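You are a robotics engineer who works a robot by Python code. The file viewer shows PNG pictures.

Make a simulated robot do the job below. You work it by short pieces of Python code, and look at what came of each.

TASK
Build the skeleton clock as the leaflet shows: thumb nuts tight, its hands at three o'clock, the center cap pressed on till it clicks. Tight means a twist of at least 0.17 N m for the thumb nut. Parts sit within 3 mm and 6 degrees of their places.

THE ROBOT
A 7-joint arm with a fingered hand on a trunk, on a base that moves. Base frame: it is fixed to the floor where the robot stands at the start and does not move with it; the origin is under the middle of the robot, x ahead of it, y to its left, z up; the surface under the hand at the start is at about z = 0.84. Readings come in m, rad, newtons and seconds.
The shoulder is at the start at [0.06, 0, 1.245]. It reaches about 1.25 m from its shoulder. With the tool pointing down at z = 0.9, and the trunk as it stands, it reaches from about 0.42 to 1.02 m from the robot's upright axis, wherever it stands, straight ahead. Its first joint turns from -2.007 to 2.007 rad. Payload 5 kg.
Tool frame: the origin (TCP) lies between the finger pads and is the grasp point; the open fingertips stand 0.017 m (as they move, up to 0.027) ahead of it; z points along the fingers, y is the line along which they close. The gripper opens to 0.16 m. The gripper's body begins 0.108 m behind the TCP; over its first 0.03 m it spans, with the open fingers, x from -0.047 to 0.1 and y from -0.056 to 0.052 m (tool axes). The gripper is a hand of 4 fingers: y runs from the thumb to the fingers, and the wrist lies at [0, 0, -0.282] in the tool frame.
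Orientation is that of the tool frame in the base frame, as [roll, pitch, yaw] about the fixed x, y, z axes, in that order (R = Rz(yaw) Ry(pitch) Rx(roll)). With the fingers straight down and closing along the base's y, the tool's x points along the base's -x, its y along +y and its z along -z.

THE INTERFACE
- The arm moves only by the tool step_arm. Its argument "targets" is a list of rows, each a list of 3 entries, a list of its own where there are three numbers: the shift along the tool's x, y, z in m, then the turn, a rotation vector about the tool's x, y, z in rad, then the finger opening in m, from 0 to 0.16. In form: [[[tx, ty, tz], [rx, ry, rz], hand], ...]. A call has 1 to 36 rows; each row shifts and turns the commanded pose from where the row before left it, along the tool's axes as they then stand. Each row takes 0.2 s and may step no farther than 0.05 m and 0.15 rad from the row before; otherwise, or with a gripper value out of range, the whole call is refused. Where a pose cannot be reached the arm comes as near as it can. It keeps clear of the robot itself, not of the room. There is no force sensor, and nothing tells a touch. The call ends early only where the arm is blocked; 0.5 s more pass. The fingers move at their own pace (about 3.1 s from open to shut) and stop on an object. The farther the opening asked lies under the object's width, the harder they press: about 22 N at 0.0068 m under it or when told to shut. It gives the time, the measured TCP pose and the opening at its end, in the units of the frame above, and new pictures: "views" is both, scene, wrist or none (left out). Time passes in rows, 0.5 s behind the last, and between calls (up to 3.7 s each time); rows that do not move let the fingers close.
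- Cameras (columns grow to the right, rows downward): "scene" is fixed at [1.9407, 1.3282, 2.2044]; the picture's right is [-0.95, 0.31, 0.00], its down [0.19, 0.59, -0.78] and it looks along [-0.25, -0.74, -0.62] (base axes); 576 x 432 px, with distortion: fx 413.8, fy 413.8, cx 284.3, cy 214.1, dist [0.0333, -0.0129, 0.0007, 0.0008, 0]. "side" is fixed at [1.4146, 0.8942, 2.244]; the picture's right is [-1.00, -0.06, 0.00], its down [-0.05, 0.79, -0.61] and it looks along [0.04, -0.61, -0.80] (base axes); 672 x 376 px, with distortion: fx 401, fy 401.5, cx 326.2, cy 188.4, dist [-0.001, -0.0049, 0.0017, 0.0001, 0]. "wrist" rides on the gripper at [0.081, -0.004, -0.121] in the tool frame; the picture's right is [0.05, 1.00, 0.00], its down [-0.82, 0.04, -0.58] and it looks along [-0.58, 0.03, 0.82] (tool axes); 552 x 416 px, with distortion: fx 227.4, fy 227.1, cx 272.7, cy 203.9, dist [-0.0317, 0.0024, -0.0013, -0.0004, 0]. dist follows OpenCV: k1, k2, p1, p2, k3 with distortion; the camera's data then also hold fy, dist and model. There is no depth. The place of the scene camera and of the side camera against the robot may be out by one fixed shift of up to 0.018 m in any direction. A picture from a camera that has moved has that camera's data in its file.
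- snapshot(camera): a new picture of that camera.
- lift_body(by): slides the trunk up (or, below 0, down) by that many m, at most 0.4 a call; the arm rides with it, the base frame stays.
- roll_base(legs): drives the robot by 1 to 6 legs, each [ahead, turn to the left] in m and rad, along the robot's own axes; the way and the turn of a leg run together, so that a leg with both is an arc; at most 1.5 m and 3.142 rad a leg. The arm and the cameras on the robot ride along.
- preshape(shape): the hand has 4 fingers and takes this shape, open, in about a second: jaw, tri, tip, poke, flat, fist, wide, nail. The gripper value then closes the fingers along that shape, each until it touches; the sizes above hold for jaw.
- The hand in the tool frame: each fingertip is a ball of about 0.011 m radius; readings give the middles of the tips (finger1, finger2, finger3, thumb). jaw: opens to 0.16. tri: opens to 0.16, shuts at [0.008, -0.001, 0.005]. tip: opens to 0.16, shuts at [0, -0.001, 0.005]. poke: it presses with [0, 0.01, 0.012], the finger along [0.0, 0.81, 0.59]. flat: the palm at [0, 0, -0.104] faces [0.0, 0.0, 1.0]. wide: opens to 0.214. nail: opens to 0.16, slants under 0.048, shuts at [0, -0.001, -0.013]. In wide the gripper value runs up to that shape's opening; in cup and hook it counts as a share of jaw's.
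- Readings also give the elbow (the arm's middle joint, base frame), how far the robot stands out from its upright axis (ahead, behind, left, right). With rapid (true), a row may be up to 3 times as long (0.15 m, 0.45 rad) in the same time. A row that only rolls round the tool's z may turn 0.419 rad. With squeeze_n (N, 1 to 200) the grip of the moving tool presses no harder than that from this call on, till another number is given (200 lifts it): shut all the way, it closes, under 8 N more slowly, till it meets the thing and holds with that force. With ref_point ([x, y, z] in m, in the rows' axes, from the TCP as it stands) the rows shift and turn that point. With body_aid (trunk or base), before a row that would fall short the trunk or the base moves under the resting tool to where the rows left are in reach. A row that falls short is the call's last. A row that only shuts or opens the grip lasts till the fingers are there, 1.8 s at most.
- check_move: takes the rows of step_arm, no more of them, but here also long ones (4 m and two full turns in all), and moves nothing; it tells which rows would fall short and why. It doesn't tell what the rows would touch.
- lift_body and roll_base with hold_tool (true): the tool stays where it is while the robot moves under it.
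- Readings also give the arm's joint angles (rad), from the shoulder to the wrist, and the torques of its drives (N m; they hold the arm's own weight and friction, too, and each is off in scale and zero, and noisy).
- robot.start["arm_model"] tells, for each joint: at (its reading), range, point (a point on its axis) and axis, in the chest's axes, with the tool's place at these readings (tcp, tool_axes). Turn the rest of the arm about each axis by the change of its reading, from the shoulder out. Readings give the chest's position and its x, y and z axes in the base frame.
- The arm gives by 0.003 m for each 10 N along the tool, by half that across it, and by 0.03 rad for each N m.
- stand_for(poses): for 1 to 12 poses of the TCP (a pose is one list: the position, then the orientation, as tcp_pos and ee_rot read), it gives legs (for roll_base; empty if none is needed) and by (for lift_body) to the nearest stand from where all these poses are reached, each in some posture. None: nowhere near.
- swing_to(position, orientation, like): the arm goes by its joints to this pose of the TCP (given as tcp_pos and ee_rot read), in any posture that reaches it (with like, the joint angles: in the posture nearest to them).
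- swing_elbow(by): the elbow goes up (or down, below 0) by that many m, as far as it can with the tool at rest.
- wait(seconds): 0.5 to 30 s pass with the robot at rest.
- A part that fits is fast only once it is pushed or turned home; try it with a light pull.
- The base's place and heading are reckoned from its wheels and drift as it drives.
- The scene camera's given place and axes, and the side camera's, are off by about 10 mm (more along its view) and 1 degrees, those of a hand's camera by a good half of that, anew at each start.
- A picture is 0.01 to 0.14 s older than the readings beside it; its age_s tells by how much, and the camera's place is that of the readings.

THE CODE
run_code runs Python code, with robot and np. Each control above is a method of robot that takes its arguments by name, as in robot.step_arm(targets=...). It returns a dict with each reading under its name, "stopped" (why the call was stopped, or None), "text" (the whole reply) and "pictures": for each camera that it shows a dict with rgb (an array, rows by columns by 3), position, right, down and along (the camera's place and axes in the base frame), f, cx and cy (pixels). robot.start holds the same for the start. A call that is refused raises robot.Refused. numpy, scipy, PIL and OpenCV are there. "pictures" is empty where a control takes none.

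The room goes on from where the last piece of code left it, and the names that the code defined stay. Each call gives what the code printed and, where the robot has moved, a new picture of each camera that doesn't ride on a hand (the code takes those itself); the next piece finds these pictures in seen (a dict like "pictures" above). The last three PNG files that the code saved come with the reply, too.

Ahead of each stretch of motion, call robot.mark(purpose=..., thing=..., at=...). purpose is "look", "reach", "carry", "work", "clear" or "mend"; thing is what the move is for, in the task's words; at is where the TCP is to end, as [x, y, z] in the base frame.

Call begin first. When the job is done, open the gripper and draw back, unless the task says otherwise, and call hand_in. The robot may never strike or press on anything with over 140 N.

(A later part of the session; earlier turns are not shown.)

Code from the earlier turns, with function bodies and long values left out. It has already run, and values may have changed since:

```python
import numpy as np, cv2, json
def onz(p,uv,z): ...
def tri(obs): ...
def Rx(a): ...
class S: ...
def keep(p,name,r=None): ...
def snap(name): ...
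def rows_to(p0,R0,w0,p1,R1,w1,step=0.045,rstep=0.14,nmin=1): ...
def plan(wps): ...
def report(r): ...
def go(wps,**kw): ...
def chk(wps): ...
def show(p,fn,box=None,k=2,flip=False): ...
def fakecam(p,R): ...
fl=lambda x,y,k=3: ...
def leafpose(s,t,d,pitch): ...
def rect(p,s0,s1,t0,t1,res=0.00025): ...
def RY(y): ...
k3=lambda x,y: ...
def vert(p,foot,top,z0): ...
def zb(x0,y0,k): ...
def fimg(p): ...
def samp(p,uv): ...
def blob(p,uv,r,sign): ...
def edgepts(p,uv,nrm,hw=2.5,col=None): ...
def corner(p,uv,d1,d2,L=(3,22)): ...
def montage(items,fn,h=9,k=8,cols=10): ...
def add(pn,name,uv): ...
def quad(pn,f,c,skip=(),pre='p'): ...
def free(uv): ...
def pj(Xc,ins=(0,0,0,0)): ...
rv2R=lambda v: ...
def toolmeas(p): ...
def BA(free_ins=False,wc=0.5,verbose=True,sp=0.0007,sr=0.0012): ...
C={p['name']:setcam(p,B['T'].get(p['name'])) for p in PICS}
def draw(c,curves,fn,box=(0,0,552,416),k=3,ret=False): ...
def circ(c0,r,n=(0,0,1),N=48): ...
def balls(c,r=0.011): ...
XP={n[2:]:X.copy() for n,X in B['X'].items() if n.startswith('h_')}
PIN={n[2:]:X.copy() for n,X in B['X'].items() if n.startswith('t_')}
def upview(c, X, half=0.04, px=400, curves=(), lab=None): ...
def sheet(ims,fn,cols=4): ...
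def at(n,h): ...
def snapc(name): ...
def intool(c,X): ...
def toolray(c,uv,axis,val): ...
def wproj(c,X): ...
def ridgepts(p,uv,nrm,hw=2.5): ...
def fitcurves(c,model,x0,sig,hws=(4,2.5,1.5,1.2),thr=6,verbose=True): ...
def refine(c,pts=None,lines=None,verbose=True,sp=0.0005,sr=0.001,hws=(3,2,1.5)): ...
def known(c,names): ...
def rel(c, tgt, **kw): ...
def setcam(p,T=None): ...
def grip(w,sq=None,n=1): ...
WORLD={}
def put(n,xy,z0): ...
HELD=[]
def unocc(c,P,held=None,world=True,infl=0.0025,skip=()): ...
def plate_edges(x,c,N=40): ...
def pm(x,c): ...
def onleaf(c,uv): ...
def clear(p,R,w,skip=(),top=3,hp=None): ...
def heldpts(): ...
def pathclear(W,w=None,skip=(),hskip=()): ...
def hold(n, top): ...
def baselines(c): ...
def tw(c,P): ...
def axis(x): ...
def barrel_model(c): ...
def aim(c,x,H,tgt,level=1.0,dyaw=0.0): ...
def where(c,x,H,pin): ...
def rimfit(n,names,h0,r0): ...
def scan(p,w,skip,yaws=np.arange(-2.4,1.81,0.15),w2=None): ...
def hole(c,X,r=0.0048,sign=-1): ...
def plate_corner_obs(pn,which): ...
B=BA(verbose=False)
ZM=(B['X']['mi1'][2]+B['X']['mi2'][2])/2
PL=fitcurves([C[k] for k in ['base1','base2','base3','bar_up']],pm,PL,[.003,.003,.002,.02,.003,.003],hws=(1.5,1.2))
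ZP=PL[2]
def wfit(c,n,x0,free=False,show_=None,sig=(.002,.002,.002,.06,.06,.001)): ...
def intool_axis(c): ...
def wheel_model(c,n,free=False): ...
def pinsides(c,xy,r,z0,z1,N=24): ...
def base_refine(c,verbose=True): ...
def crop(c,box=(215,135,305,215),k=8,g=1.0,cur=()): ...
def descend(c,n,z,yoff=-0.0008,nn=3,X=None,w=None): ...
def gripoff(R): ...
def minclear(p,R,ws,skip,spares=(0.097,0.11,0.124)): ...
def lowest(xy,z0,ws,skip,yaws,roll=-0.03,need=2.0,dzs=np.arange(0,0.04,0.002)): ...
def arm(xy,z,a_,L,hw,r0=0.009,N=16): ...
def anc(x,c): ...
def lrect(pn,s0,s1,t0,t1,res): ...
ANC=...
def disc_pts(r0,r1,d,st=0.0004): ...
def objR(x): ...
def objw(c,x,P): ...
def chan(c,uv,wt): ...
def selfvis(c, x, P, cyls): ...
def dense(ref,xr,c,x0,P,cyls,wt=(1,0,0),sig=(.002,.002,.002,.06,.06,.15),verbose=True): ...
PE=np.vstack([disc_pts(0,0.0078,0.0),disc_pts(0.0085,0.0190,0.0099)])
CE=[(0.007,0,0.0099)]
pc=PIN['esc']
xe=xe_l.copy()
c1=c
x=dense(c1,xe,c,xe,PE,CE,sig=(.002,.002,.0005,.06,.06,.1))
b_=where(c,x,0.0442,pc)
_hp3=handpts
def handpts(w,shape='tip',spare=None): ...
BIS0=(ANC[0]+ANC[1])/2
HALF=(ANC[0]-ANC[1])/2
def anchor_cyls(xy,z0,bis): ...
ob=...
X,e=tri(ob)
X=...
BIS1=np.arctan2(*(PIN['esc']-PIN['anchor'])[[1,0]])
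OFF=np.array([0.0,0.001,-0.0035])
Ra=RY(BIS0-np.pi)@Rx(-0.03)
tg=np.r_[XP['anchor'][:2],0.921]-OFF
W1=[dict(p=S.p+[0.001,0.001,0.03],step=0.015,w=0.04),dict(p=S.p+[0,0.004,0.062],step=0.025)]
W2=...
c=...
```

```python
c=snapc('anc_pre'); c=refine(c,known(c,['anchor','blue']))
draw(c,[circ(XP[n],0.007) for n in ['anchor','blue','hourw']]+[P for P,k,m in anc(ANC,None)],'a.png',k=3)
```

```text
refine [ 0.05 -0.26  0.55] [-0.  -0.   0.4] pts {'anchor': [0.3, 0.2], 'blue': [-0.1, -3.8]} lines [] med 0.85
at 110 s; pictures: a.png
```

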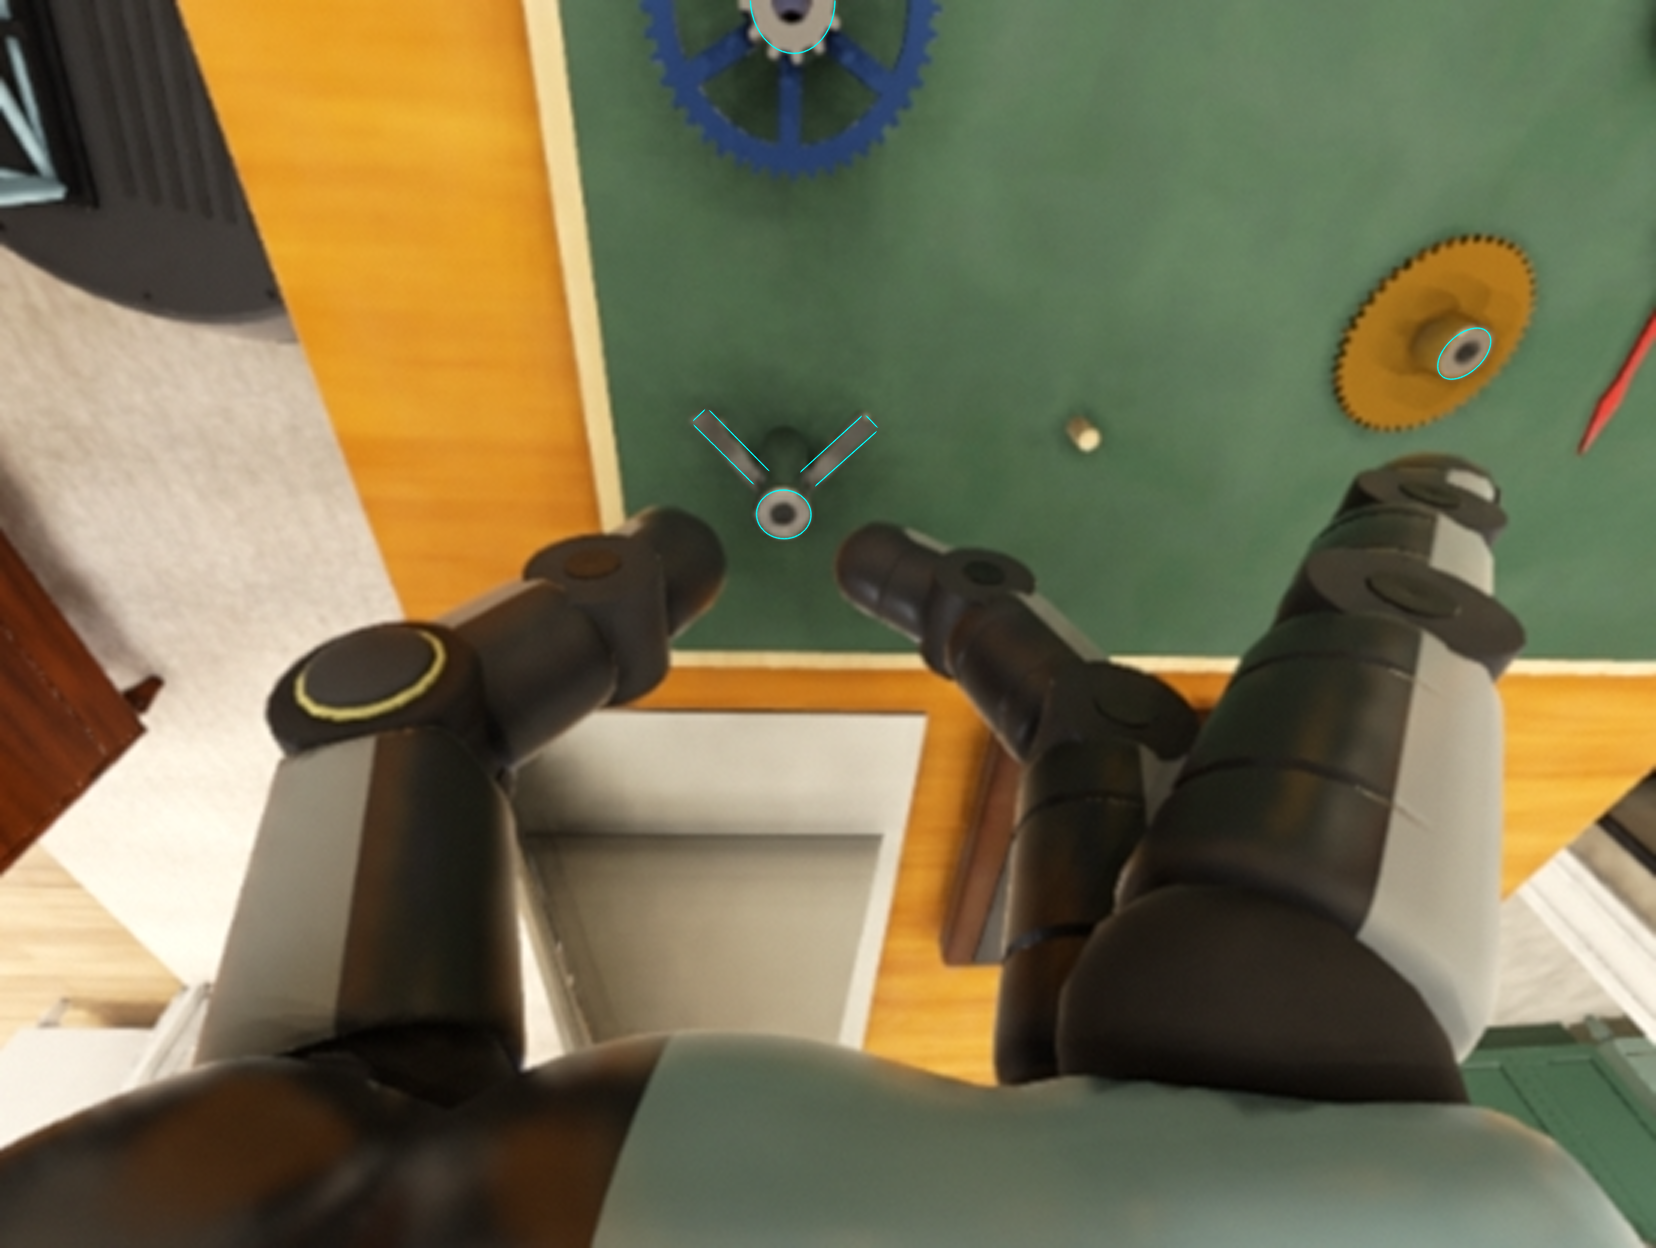

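```python
MK={}
def mm(x,c):
    E=plate_edges(x,c,N=80)
    if c['name'] not in MK: MK[c['name']]=[unocc(c,P,held=[],infl=0.004)&((P-c['position'])@c['along']>0.08)&(np.abs(((P-c['position'])@c['right'])/((P-c['position'])@c['along']))<1.25) for P in E]
    return [(P,'edge',m) for P,m in zip(E,MK[c['name']])]
th=0.2318; u_=np.array([np.cos(th),np.sin(th)]); v_=np.array([-u_[1],u_[0]])
m4=onz(C['esc_pre'],k3(63,331),ZM); Lv=(m4[:2]-B['X']['mi1'][:2])@v_; print(m4,Lv)
ctr=(B['X']['mi1'][:2]+B['X']['mi2'][:2])/2+v_*Lv/2
MAT=fitcurves([C[k] for k in ['start','way1','way2','mat1','bar_pre','bar_pre4','cen_pre','base3']],mm,[*ctr,ZM,th,0.2113,Lv/2],[.002,.002,.001,.01,.002,.003],hws=(1.5,1.2,1.0),thr=25)
def matlines(c):
    MK.pop(c['name'],None); return [(P[::2],k,m[::2]) for P,k,m in mm(MAT,c)]
def mat_refine(c,names=(),verbose=True):
    ks={n:v for n,v in known(c,names).items() if 8<v[1][0]<544 and 8<v[1][1]<330}
    return refine(c,ks,matlines(c),verbose=verbose,hws=(2,1.3,1.0))
c=mat_refine(c,['anchor','hourw'])
X=onz(c,hole(c,XP['anchor']),XP['anchor'][2]); print(X-XP['anchor'])
tgt=X-S.R@np.array([0,-0.0008,0.0052])
go([dict(rel(c,tgt),n=3)])
c=snapc('anc_down'); c=mat_refine(c,['anchor','hourw']); print(intool(c,X),S.last['fingertips'])
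show(c,'a.png',box=(200,120,330,230),k=8)
```

```text
[0.4684 0.3584 0.8492] 0.4819178291224929
fit [0.7294 0.1726 0.8492 0.2324 0.2112 0.2415] sd [0.     0.     0.0001 0.0002 0.     0.    ] n [79, 75, 34, 67, 27, 58, 80, 58, 9, 35, 80, 65, 0, 11, 64, 21, 0, 3, 45, 22, 3, 0, 42, 30, 12, 11, 0, 39, 0, 18, 72, 0] med px 0.12
refine [ 0.34 -0.69 -0.01] [-0.5  0.2 -0. ] pts {'anchor': [0.0, -0.1], 'hourw': [-0.1, 0.0]} lines [0, 0, 11, 10] med 0.17
[-0.     -0.0001  0.    ]
t 110.9 tcp [0.6122, -0.0206, 0.8961] err mm [ 0.4 -0.3 -3.5] rot [0.001 0.003 0.002] w 0.0233 stop None
refine [0.24 0.87 0.32] [-0.1 -0.3 -0. ] pts {'anchor': [0.1, -0.2], 'hourw': [0.0, 0.0]} lines [0, 0, 10, 10] med 0.16
[-0.0008 -0.0009  0.0037] [[0.0296, 0.1226, -0.0119], [0.0, 0.0218, 0.0061], [-0.031, 0.1253, -0.0154], [-0.0001, -0.0256, 0.0047]]
at 111 s; pictures: scene, side, a.png
```

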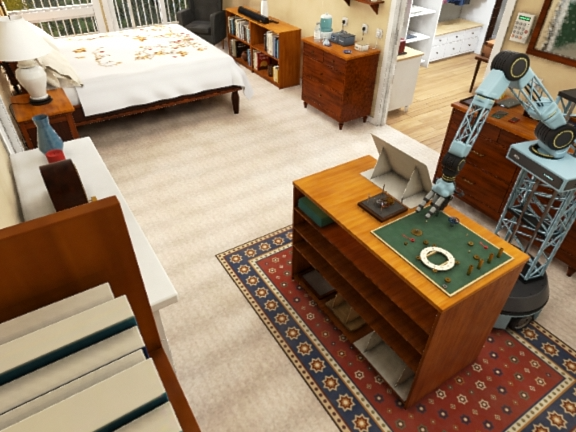

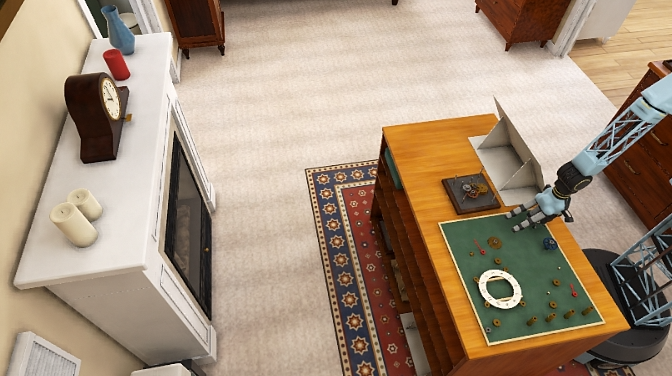

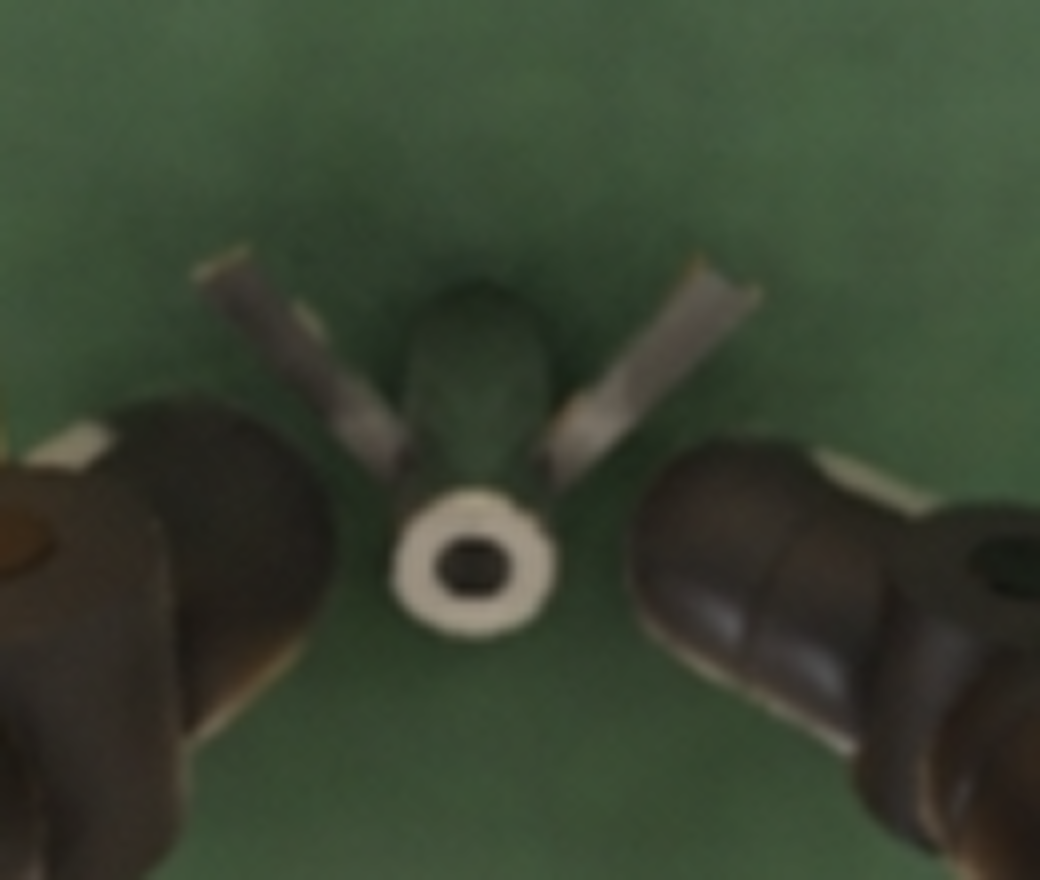

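```python
go([dict(p=S.p+S.R@np.array([-0.0011,0,-0.0016]))])
c=snapc('anc_down2'); c=mat_refine(c,['anchor','hourw']); print(intool(c,XP['anchor']))
bis_t=np.array([np.cos(BIS0),np.sin(BIS0),0])@c['T'][1]
xa0=np.r_[intool(c,XP['anchor']),intool_axis(c),np.arctan2(bis_t[1],bis_t[0])]; REF_a=(c,xa0); print(xa0)
def armpts(m=0.0012):
    g=np.arange(-0.033,0.033,0.0004); gx,gy=np.meshgrid(g,g); ok=np.zeros(gx.shape,bool)
    for s in(1,-1):
        al=gx*np.cos(HALF)+gy*np.sin(s*HALF); la=-gx*np.sin(s*HALF)+gy*np.cos(HALF); ok|=(al>0.011)&(al<0.031+m)&(np.abs(la)<0.0026+m)
    return np.c_[gx[ok],gy[ok],np.full(ok.sum(),0.0088)]
PA=np.vstack([disc_pts(0,0.0078,0.0),armpts()]); CA=[(0.007,0,0.0088)]
def anc_curves(c,x): return [objw(c,x,P) for s in(1,-1) for P in arm([0,0],0.0088,s*HALF,0.031,0.0026)]+[objw(c,x,circ([0,0,d],0.007)) for d in(0,0.044)]
grip(0.0,6,n=3); print(S.last['fingertips'])
c=snapc('anc_grip'); xa=dense(*REF_a,c,xa0,PA,CA,wt=(1,-0.5,0.3),sig=(.002,.002,.0007,.06,.06,.15))
sheet([crop(REF_a[0],cur=anc_curves(*REF_a)),crop(c,cur=anc_curves(c,xa))],'a.png',2)
```

```text
t 111.6 tcp [0.6113, -0.0198, 0.8977] err mm [-0.7  1.6 -3.5] rot [0.001 0.003 0.002] w 0.0233 stop None
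refine [ 0.41 -0.51 -0.07] [-0.4 -0.1 -0.3] pts {'anchor': [0.0, -0.1], 'hourw': [-0.1, 0.0]} lines [0, 0, 10, 10] med 0.2
[ 0.0001 -0.0014  0.0053]
[ 0.0001 -0.0014  0.0053 -0.0011 -0.0278  0.0021]
t 113.6 tcp [0.6113, -0.0198, 0.8976] err mm [-0.7  1.6 -3.6] rot [0.001 0.003 0.002] w 0.0097 stop None
tips [-0.0001, 0.015, 0.0061] [0.0002, -0.018, 0.0033]
[[0.0306, 0.1001, 0.0014], [-0.0001, 0.015, 0.0061], [-0.0297, 0.1013, 0.0018], [0.0002, -0.018, 0.0033]]
dense [ 0.0002 -0.      0.0055 -0.0638 -0.046   0.0095] sd [0.0002 0.     0.0003 0.0109 0.0136 0.0079] n 2900 rms 0.53
at 114 s; pictures: scene, side, a.png
```

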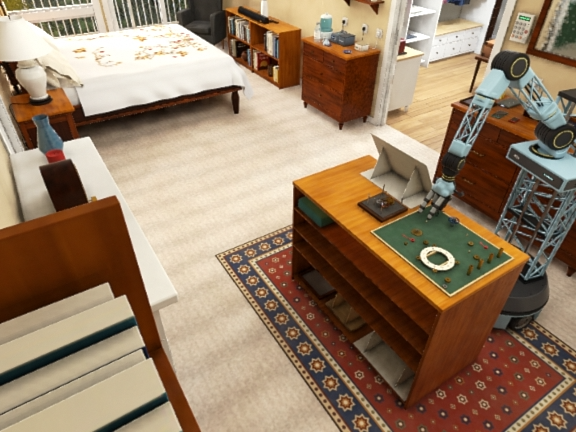

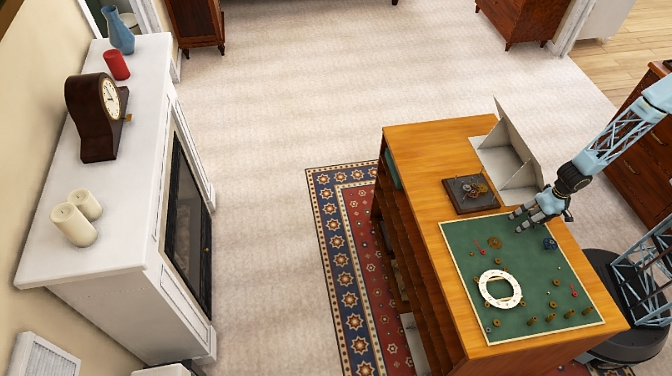

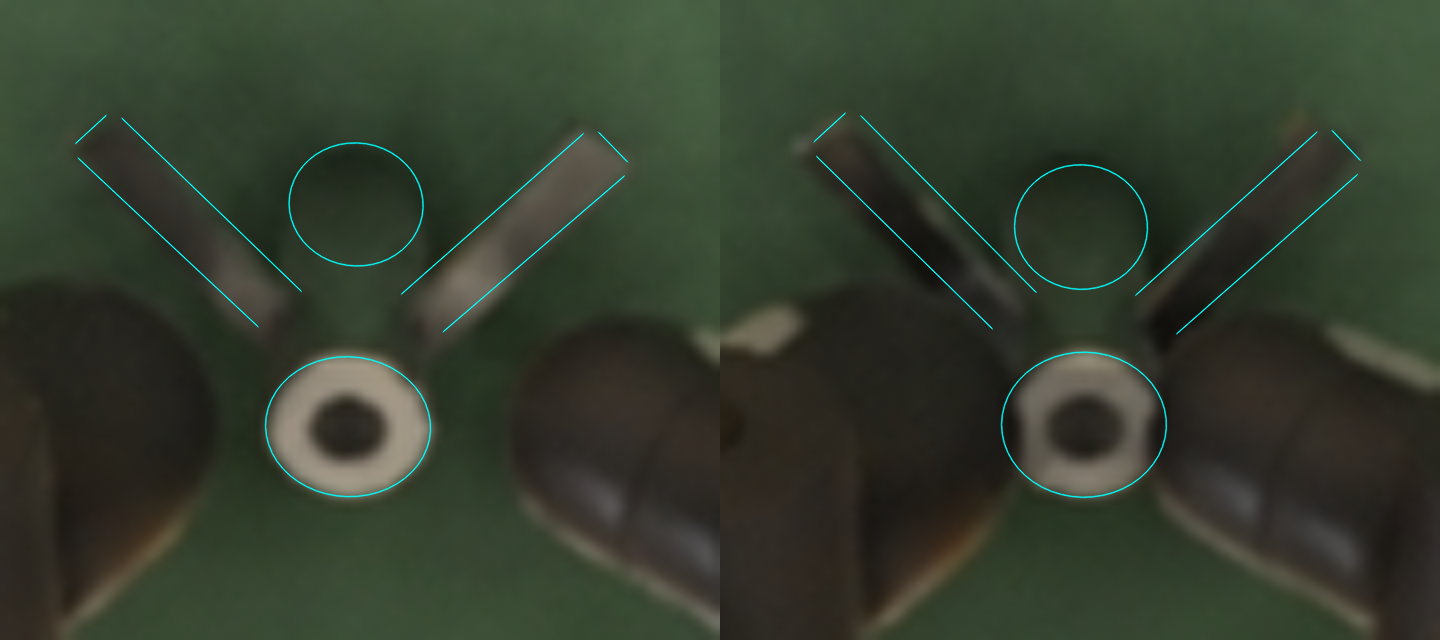

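```python
xa=np.array([0.0002,0.0,0.0055,-0.004,-0.055,0.0])
robot.mark(purpose='carry',thing='anchor',at=[*PIN['anchor'][:2],0.916])
go([dict(p=S.p+[0,0,0.018],step=0.005)]); c=snapc('anc_lift')
uv=hole(c,tw(c,xa[:3])); print(toolray(c,uv,2,0.0055),S.last['width'])
sheet([crop(c,g=1.6),crop(c,g=1.6,cur=anc_curves(c,xa))],'a.png',2)
```

```text
t 115.0 tcp [0.6123, -0.0198, 0.9173] err mm [ 0.3  1.6 -1.9] rot [0.001 0.003 0.002] w 0.0096 stop None
[0.     0.0001 0.0055] 0.0096
at 115 s; pictures: scene, side, a.png
```

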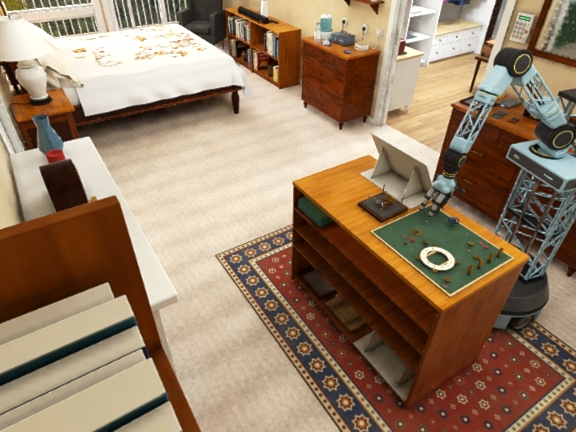

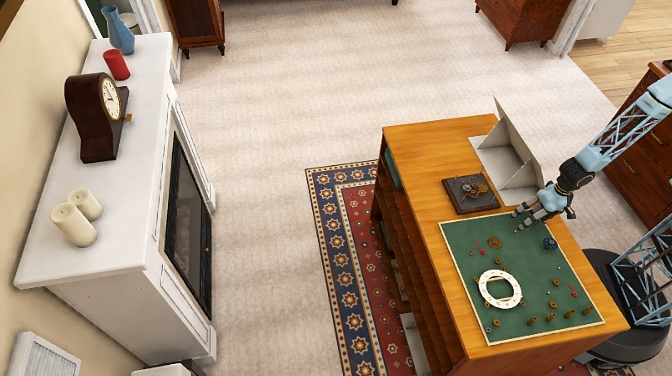

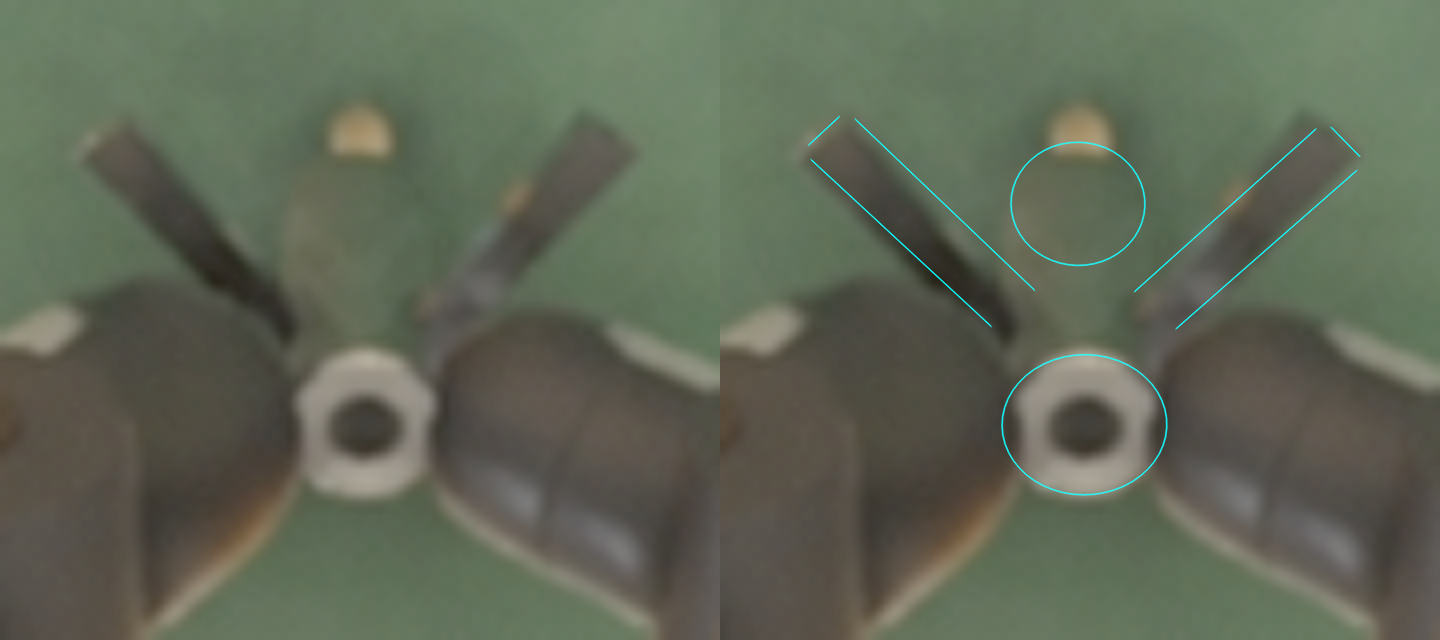

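```python
xa=np.array([0.0001,0.0001,0.0055,-0.035,-0.065,-0.02])
WORLD['anchor']=[(*XP['anchor'][:2],0.003,ZM,ZM+0.011)]; WORLD['peg_anchor']=WORLD.pop('anchor'); HELD[:]=[(0,0,0.007,0.0055,0.0495),(0.022,0.021,0.004,0.014,0.018),(0.022,-0.021,0.004,0.014,0.018)]; pc=PIN['anchor']
A=aim(c,xa,0.044,pc+[0,0,0.012],dyaw=BIS1-BIS0-0.02); hp_=A['p']+[-0.001,-0.001,0]
W=[dict(p=S.p+[0.015,0,0.03],step=0.018),dict(p=[0.80,-0.05,1.005],R=A['R']),dict(p=hp_+[0,0.003,0.032],step=0.04),dict(p=hp_,step=0.011)]
if pathclear(W)>4: go(W)
```

```text
[ 0.627 -0.021  0.949] (50.0, 'peg_anchor', 'tnail') (19.4, 'peg_anchor', 'held')
[ 0.8   -0.05   1.005] (33.7, 'leaflet', 'body') (44.7, 'peg_anchor', 'held')
[ 0.885 -0.197  1.003] (31.0, 'pin_ctr', 'tnail') (28.7, 'pin_ctr', 'held')
[ 0.885 -0.2    0.971] (25.0, 'pin_sTR', 'fnail') (14.4, 'pin_anchor', 'held')
t 118.5 tcp [0.8861, -0.1976, 0.9667] err mm [ 0.8  2.  -4. ] rot [ 0.002 -0.005 -0.001] w 0.0096 stop None
at 119 s; pictures: scene, side
```

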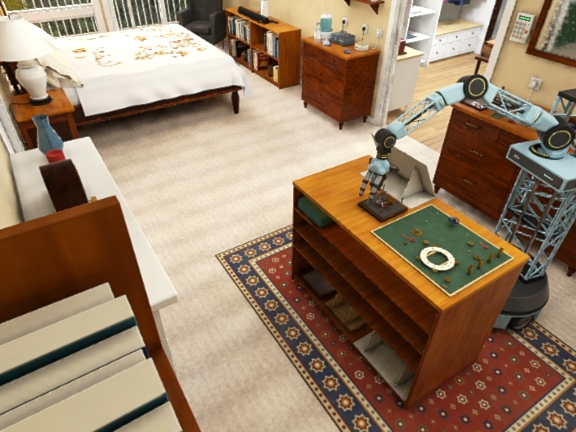

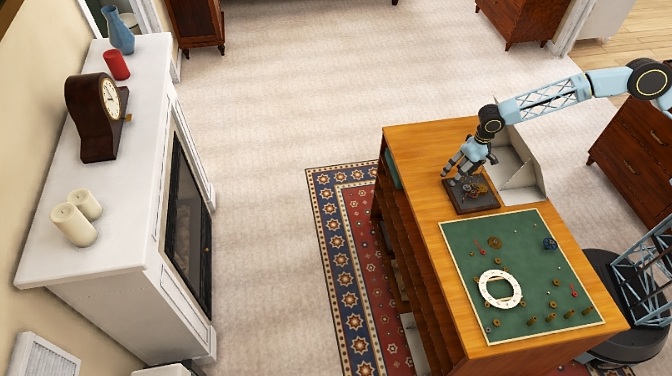

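```python
c=snapc('anc_hover'); c=base_refine(c); where(c,xa,0.044,pc)
cur=anc_curves(c,xa)+[(P,(255,0,255)) for P in pinsides(c,pc[:2],0.0028,ZP,pc[2])]
sheet([crop(c,g=1.4,box=(215,125,305,215)),crop(c,g=1.4,cur=cur,box=(215,125,305,215))],'a.png',2)
draw(c,plate_edges(PL,c)+[[X] for X in PIN.values()],'b.png',box=(100,0,450,340),k=3)
```

```text
refine [-0.55 -0.43  0.54] [-1.   0.4  1.6] pts {} lines [13, 23, 16, 33, 40] med 0.19
bottom-pin mm [-0.33 -1.21 11.44] top-pin [-0.61 -1.24] tilt [0.006 0.001] bottom above plate 53.2
at 119 s; pictures: a.png, b.png
```

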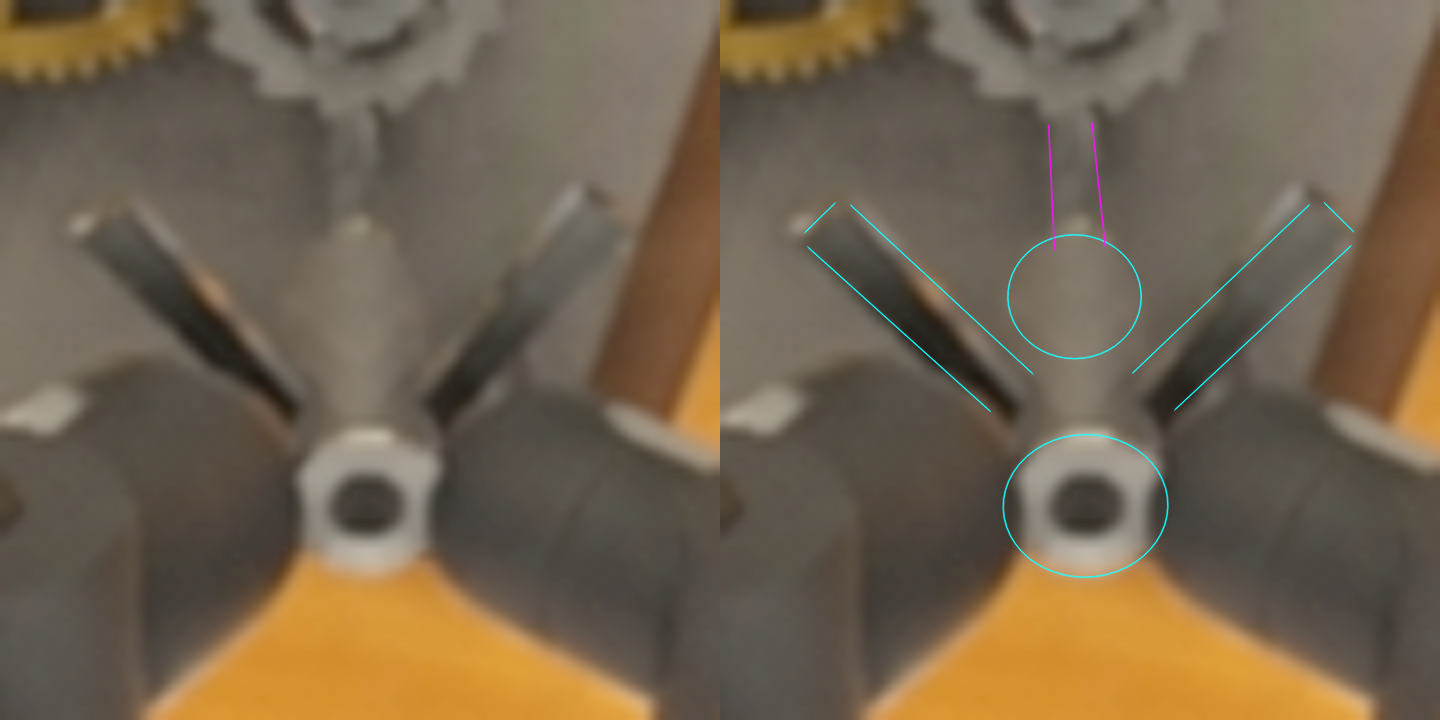

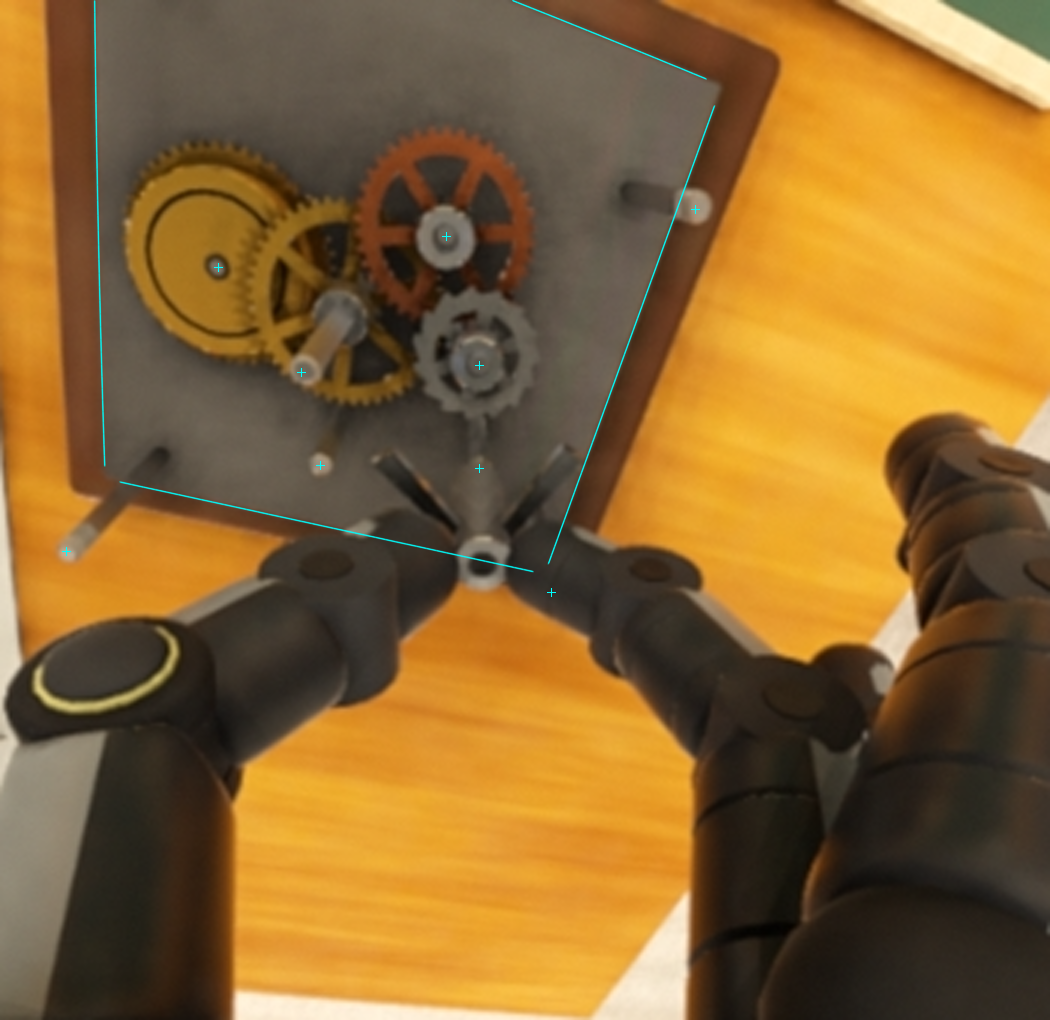

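```python
def heading(c,x): 
    d=c['T'][1]@objR(x)[:,0]; return np.arctan2(d[1],d[0])
xa[5]=-0.028; print(heading(c,xa),BIS1)
go([dict(aim(c,xa,0.044,pc+[0,0,0.003],level=0,dyaw=BIS1-heading(c,xa)),n=3)])
```

```text
2.094446433158894 2.0859318651677445
t 119.5 tcp [0.8866, -0.1958, 0.9595] err mm [ 1.   2.6 -2.8] rot [ 0.003 -0.004  0.001] w 0.0094 stop None
at 120 s; pictures: scene, side
```

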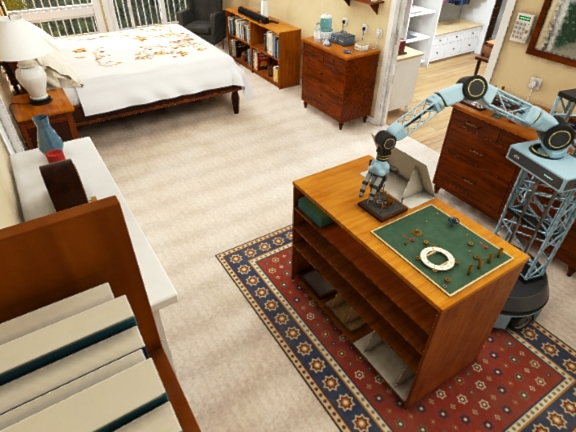

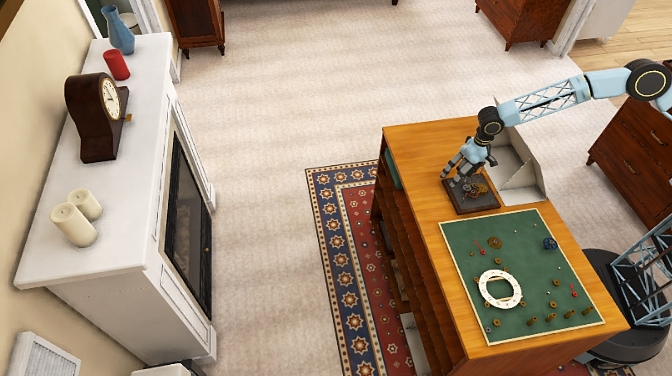

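```python
c=snapc('anc_low'); c=base_refine(c); b_=where(c,xa,0.044,pc); print(heading(c,xa))
d=(pc-b_)*[1,1,0]
if np.linalg.norm(d)<0.0016:
    go([dict(p=S.p+d+[0,0,-0.0015]),dict(p=S.p+d+[0,0,-0.010],n=3)])
    c1=c; c=snapc('anc_in'); c=base_refine(c); where(c,xa,0.044,pc); print(toolray(c,hole(c,tw(c,xa[:3])),2,0.0055))
    sheet([crop(c1,g=1.4,box=(215,125,305,215),cur=anc_curves(c1,xa)),crop(c,g=1.4,cur=anc_curves(c,xa),box=(215,125,305,215))],'a.png',2)
```

```text
refine [-0.86 -0.7  -0.18] [-1.2  0.2  1. ] pts {} lines [13, 23, 14, 33, 40] med 0.22
bottom-pin mm [-0.54  0.3   3.05] top-pin [-0.85  0.27] tilt [0.007 0.001] bottom above plate 44.8
2.086588670533515
t 120.6 tcp [0.8879, -0.1978, 0.9494] err mm [ 1.8  0.9 -2.9] rot [ 0.003 -0.004  0.001] w 0.0094 stop None
refine [-0.93  0.07 -0.17] [-0.5  0.1  0.2] pts {} lines [11, 24, 14, 32, 40] med 0.21
bottom-pin mm [ 0.32 -0.4  -7.03] top-pin [ 0.05 -0.45] tilt [0.006 0.001] bottom above plate 34.8
[0.0003 0.0002 0.0055]
at 121 s; pictures: scene, side, a.png
```

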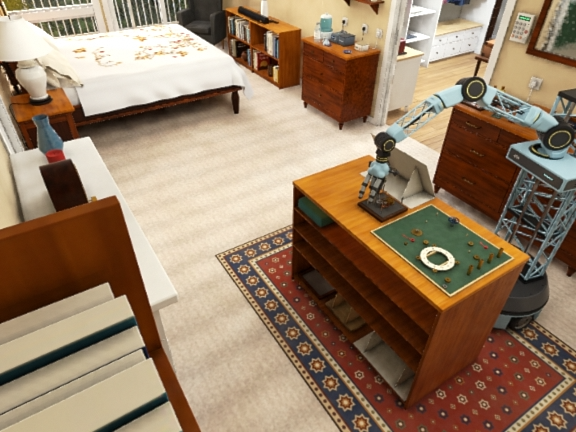

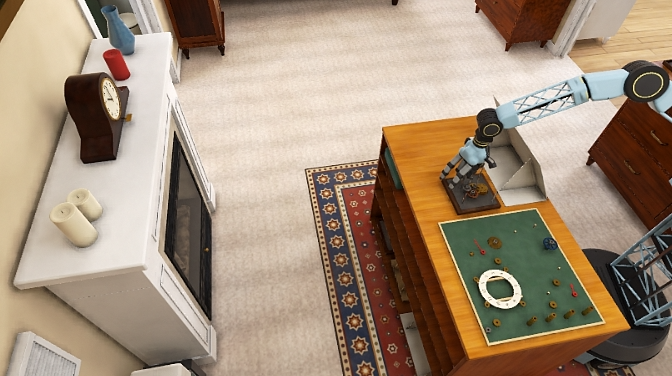

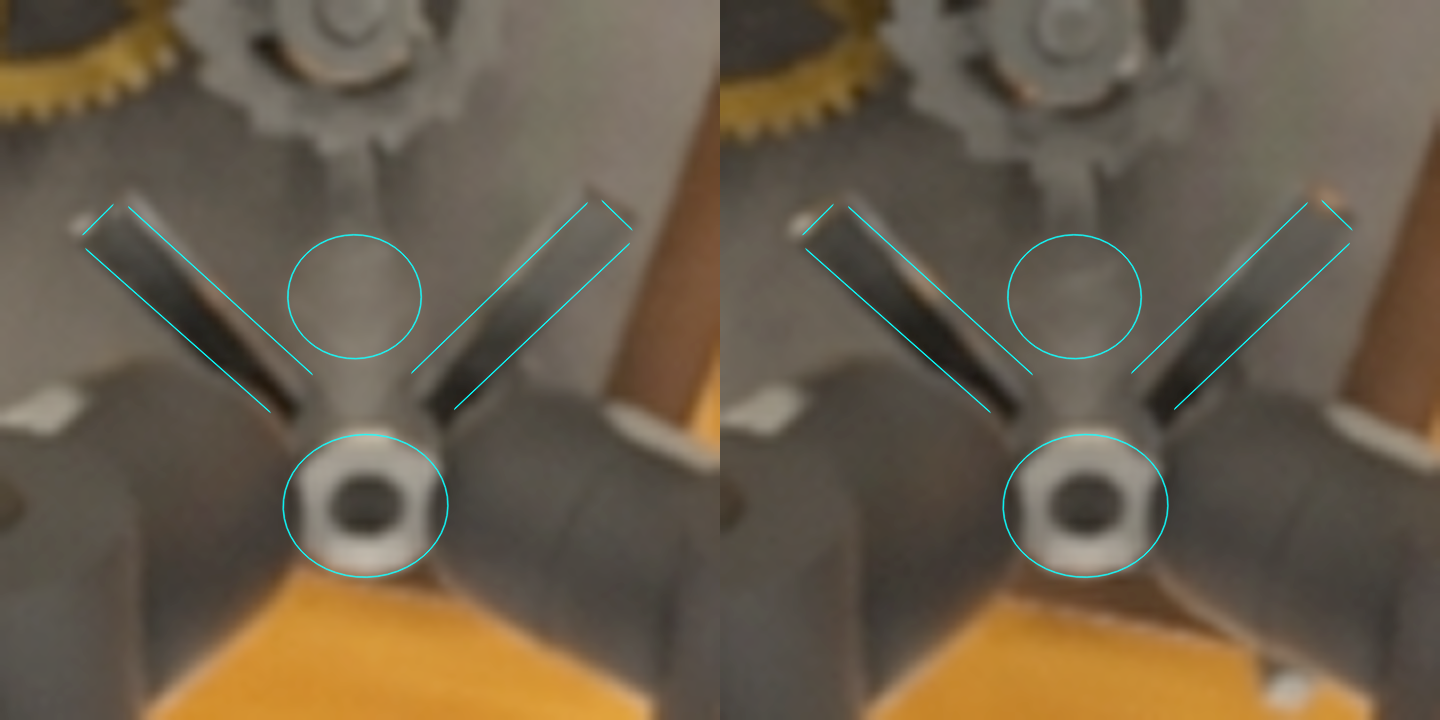

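```python
for dz in (0.008,0.004,0.002,0): print(dz,minclear(c['T'][0]+[0,0,-0.0348+dz],c['T'][1],(0.0095,0.02),['pin_anchor']))
go([dict(p=S.p+[-0.0002,0.0004,-0.028],step=0.006)])
c=snapc('anc_mid'); c=base_refine(c); where(c,xa,0.044,pc); print(heading(c,xa),toolray(c,hole(c,tw(c,xa[:3])),2,0.0055))
def seated_arms(bis): return [P for s in(1,-1) for P in arm(PIN['anchor'][:2],ZP+0.0352,bis+s*HALF,0.031,0.0026)]
sheet([crop(c,g=1.4,box=(215,125,305,215)),crop(c,g=1.4,cur=anc_curves(c,xa)+[(P,(255,0,255)) for P in seated_arms(BIS1)],box=(215,125,305,215))],'a.png',2)
```

```text
0.008 (3.4, 'pin_minute', 'th0')
0.004 (1.4, 'pin_minute', 'th0')
0.002 (0.4, 'pin_minute', 'th0')
0 (-0.6, 'pin_minute', 'th0')
t 122.1 tcp [0.8872, -0.1966, 0.9221] err mm [ 1.3  1.7 -2.2] rot [ 0.001 -0.005  0.001] w 0.0093 stop None
refine [-0.95 -0.03 -0.28] [-0.6 -0.   0.3] pts {} lines [8, 25, 18, 32, 40] med 0.19
bottom-pin mm [ -0.41   0.03 -34.2 ] top-pin [-0.75  0.03] tilt [0.008 0.   ] bottom above plate 7.6
2.085512174413818 [-0.0001  0.0002  0.0055]
at 122 s; pictures: scene, side, a.png
```

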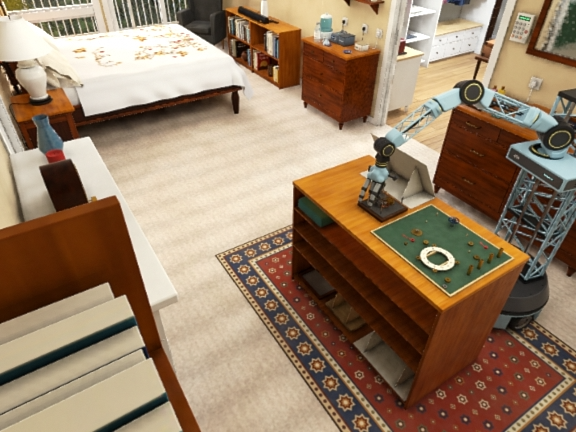

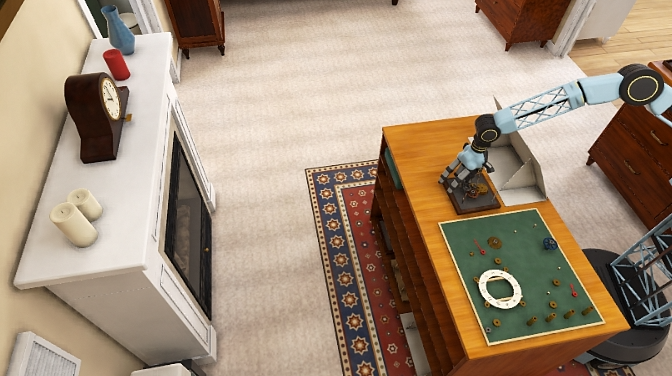

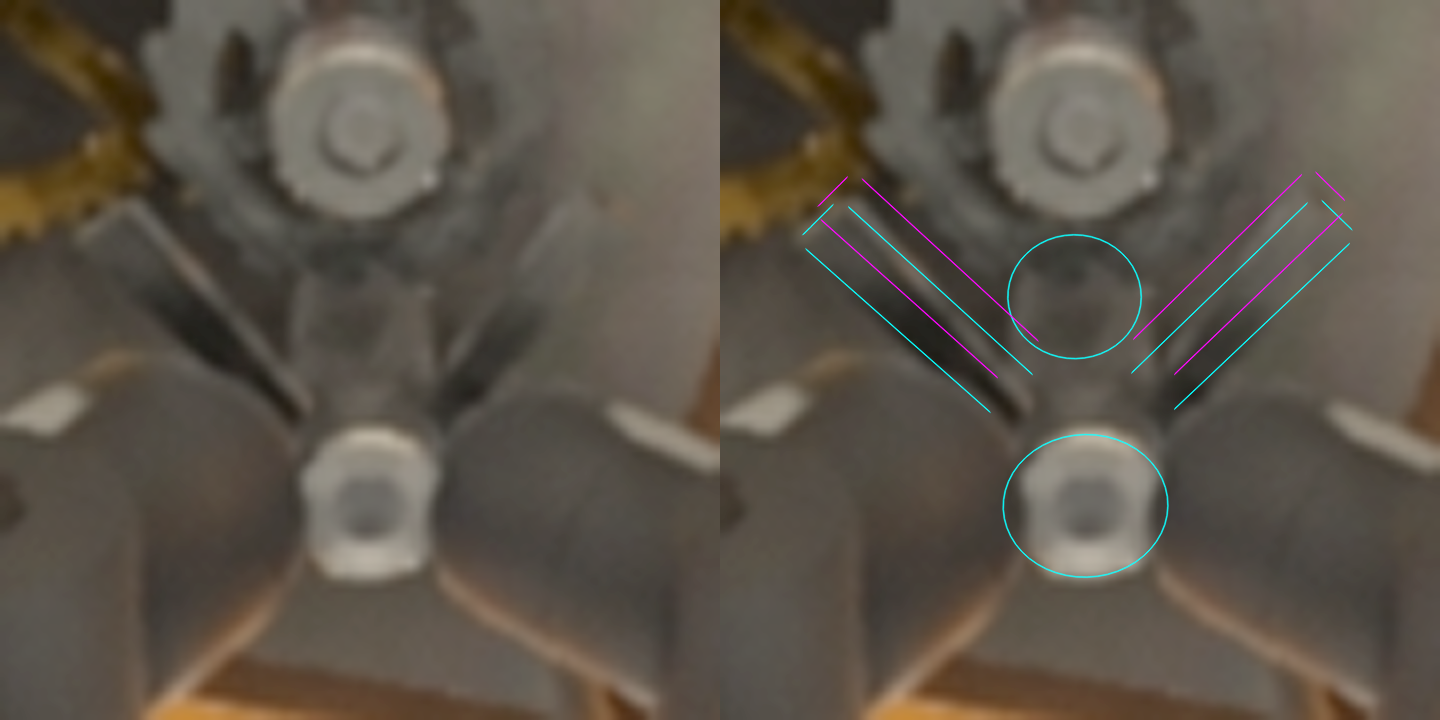

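```python
go([dict(p=S.p+[0.0003,0,-0.0062],step=0.003)])
robot.mark(purpose='clear',thing='anchor',at=[pc[0],pc[1],0.98])
grip(0.019); HELD[:]=[]; WORLD['anchor']=anchor_cyls(pc,ZP,BIS1)
W1=[dict(p=S.p+[0,0,0.02],step=0.01),dict(p=S.p+[0,0.004,0.066],step=0.025)]
go(W1); c=snapc('anc_up'); c=base_refine(c)
cur=seated_arms(BIS1)+[circ(np.r_[pc[:2],ZP+0.044],0.007),circ(np.r_[PIN['esc'][:2],ZP+0.0442],0.007)]
sheet([crop(c,g=1.2,box=(225,85,305,165),k=9),crop(c,g=1.2,cur=cur,box=(225,85,305,165),k=9)],'a.png',2)
```

```text
t 123.0 tcp [0.8863, -0.1969, 0.9143] err mm [ 0.1  1.4 -3.8] rot [ 0.003 -0.004  0.001] w 0.0095 stop None
t 124.6 tcp [0.8858, -0.1971, 0.9143] err mm [-0.4  1.2 -3.8] rot [ 0.003 -0.004  0.001] w 0.0169 stop None
tips [0.0, 0.0206, 0.0074] [0.0005, -0.0224, 0.0034]
t 125.9 tcp [0.8866, -0.1935, 0.9808] err mm [ 0.4  0.8 -3.3] rot [ 0.001 -0.005  0.001] w 0.0169 stop None
refine [-1.22  0.08  0.49] [-0.6  0.   0.8] pts {} lines [18, 31, 22, 34, 40] med 0.2
at 126 s; pictures: scene, side, a.png
```

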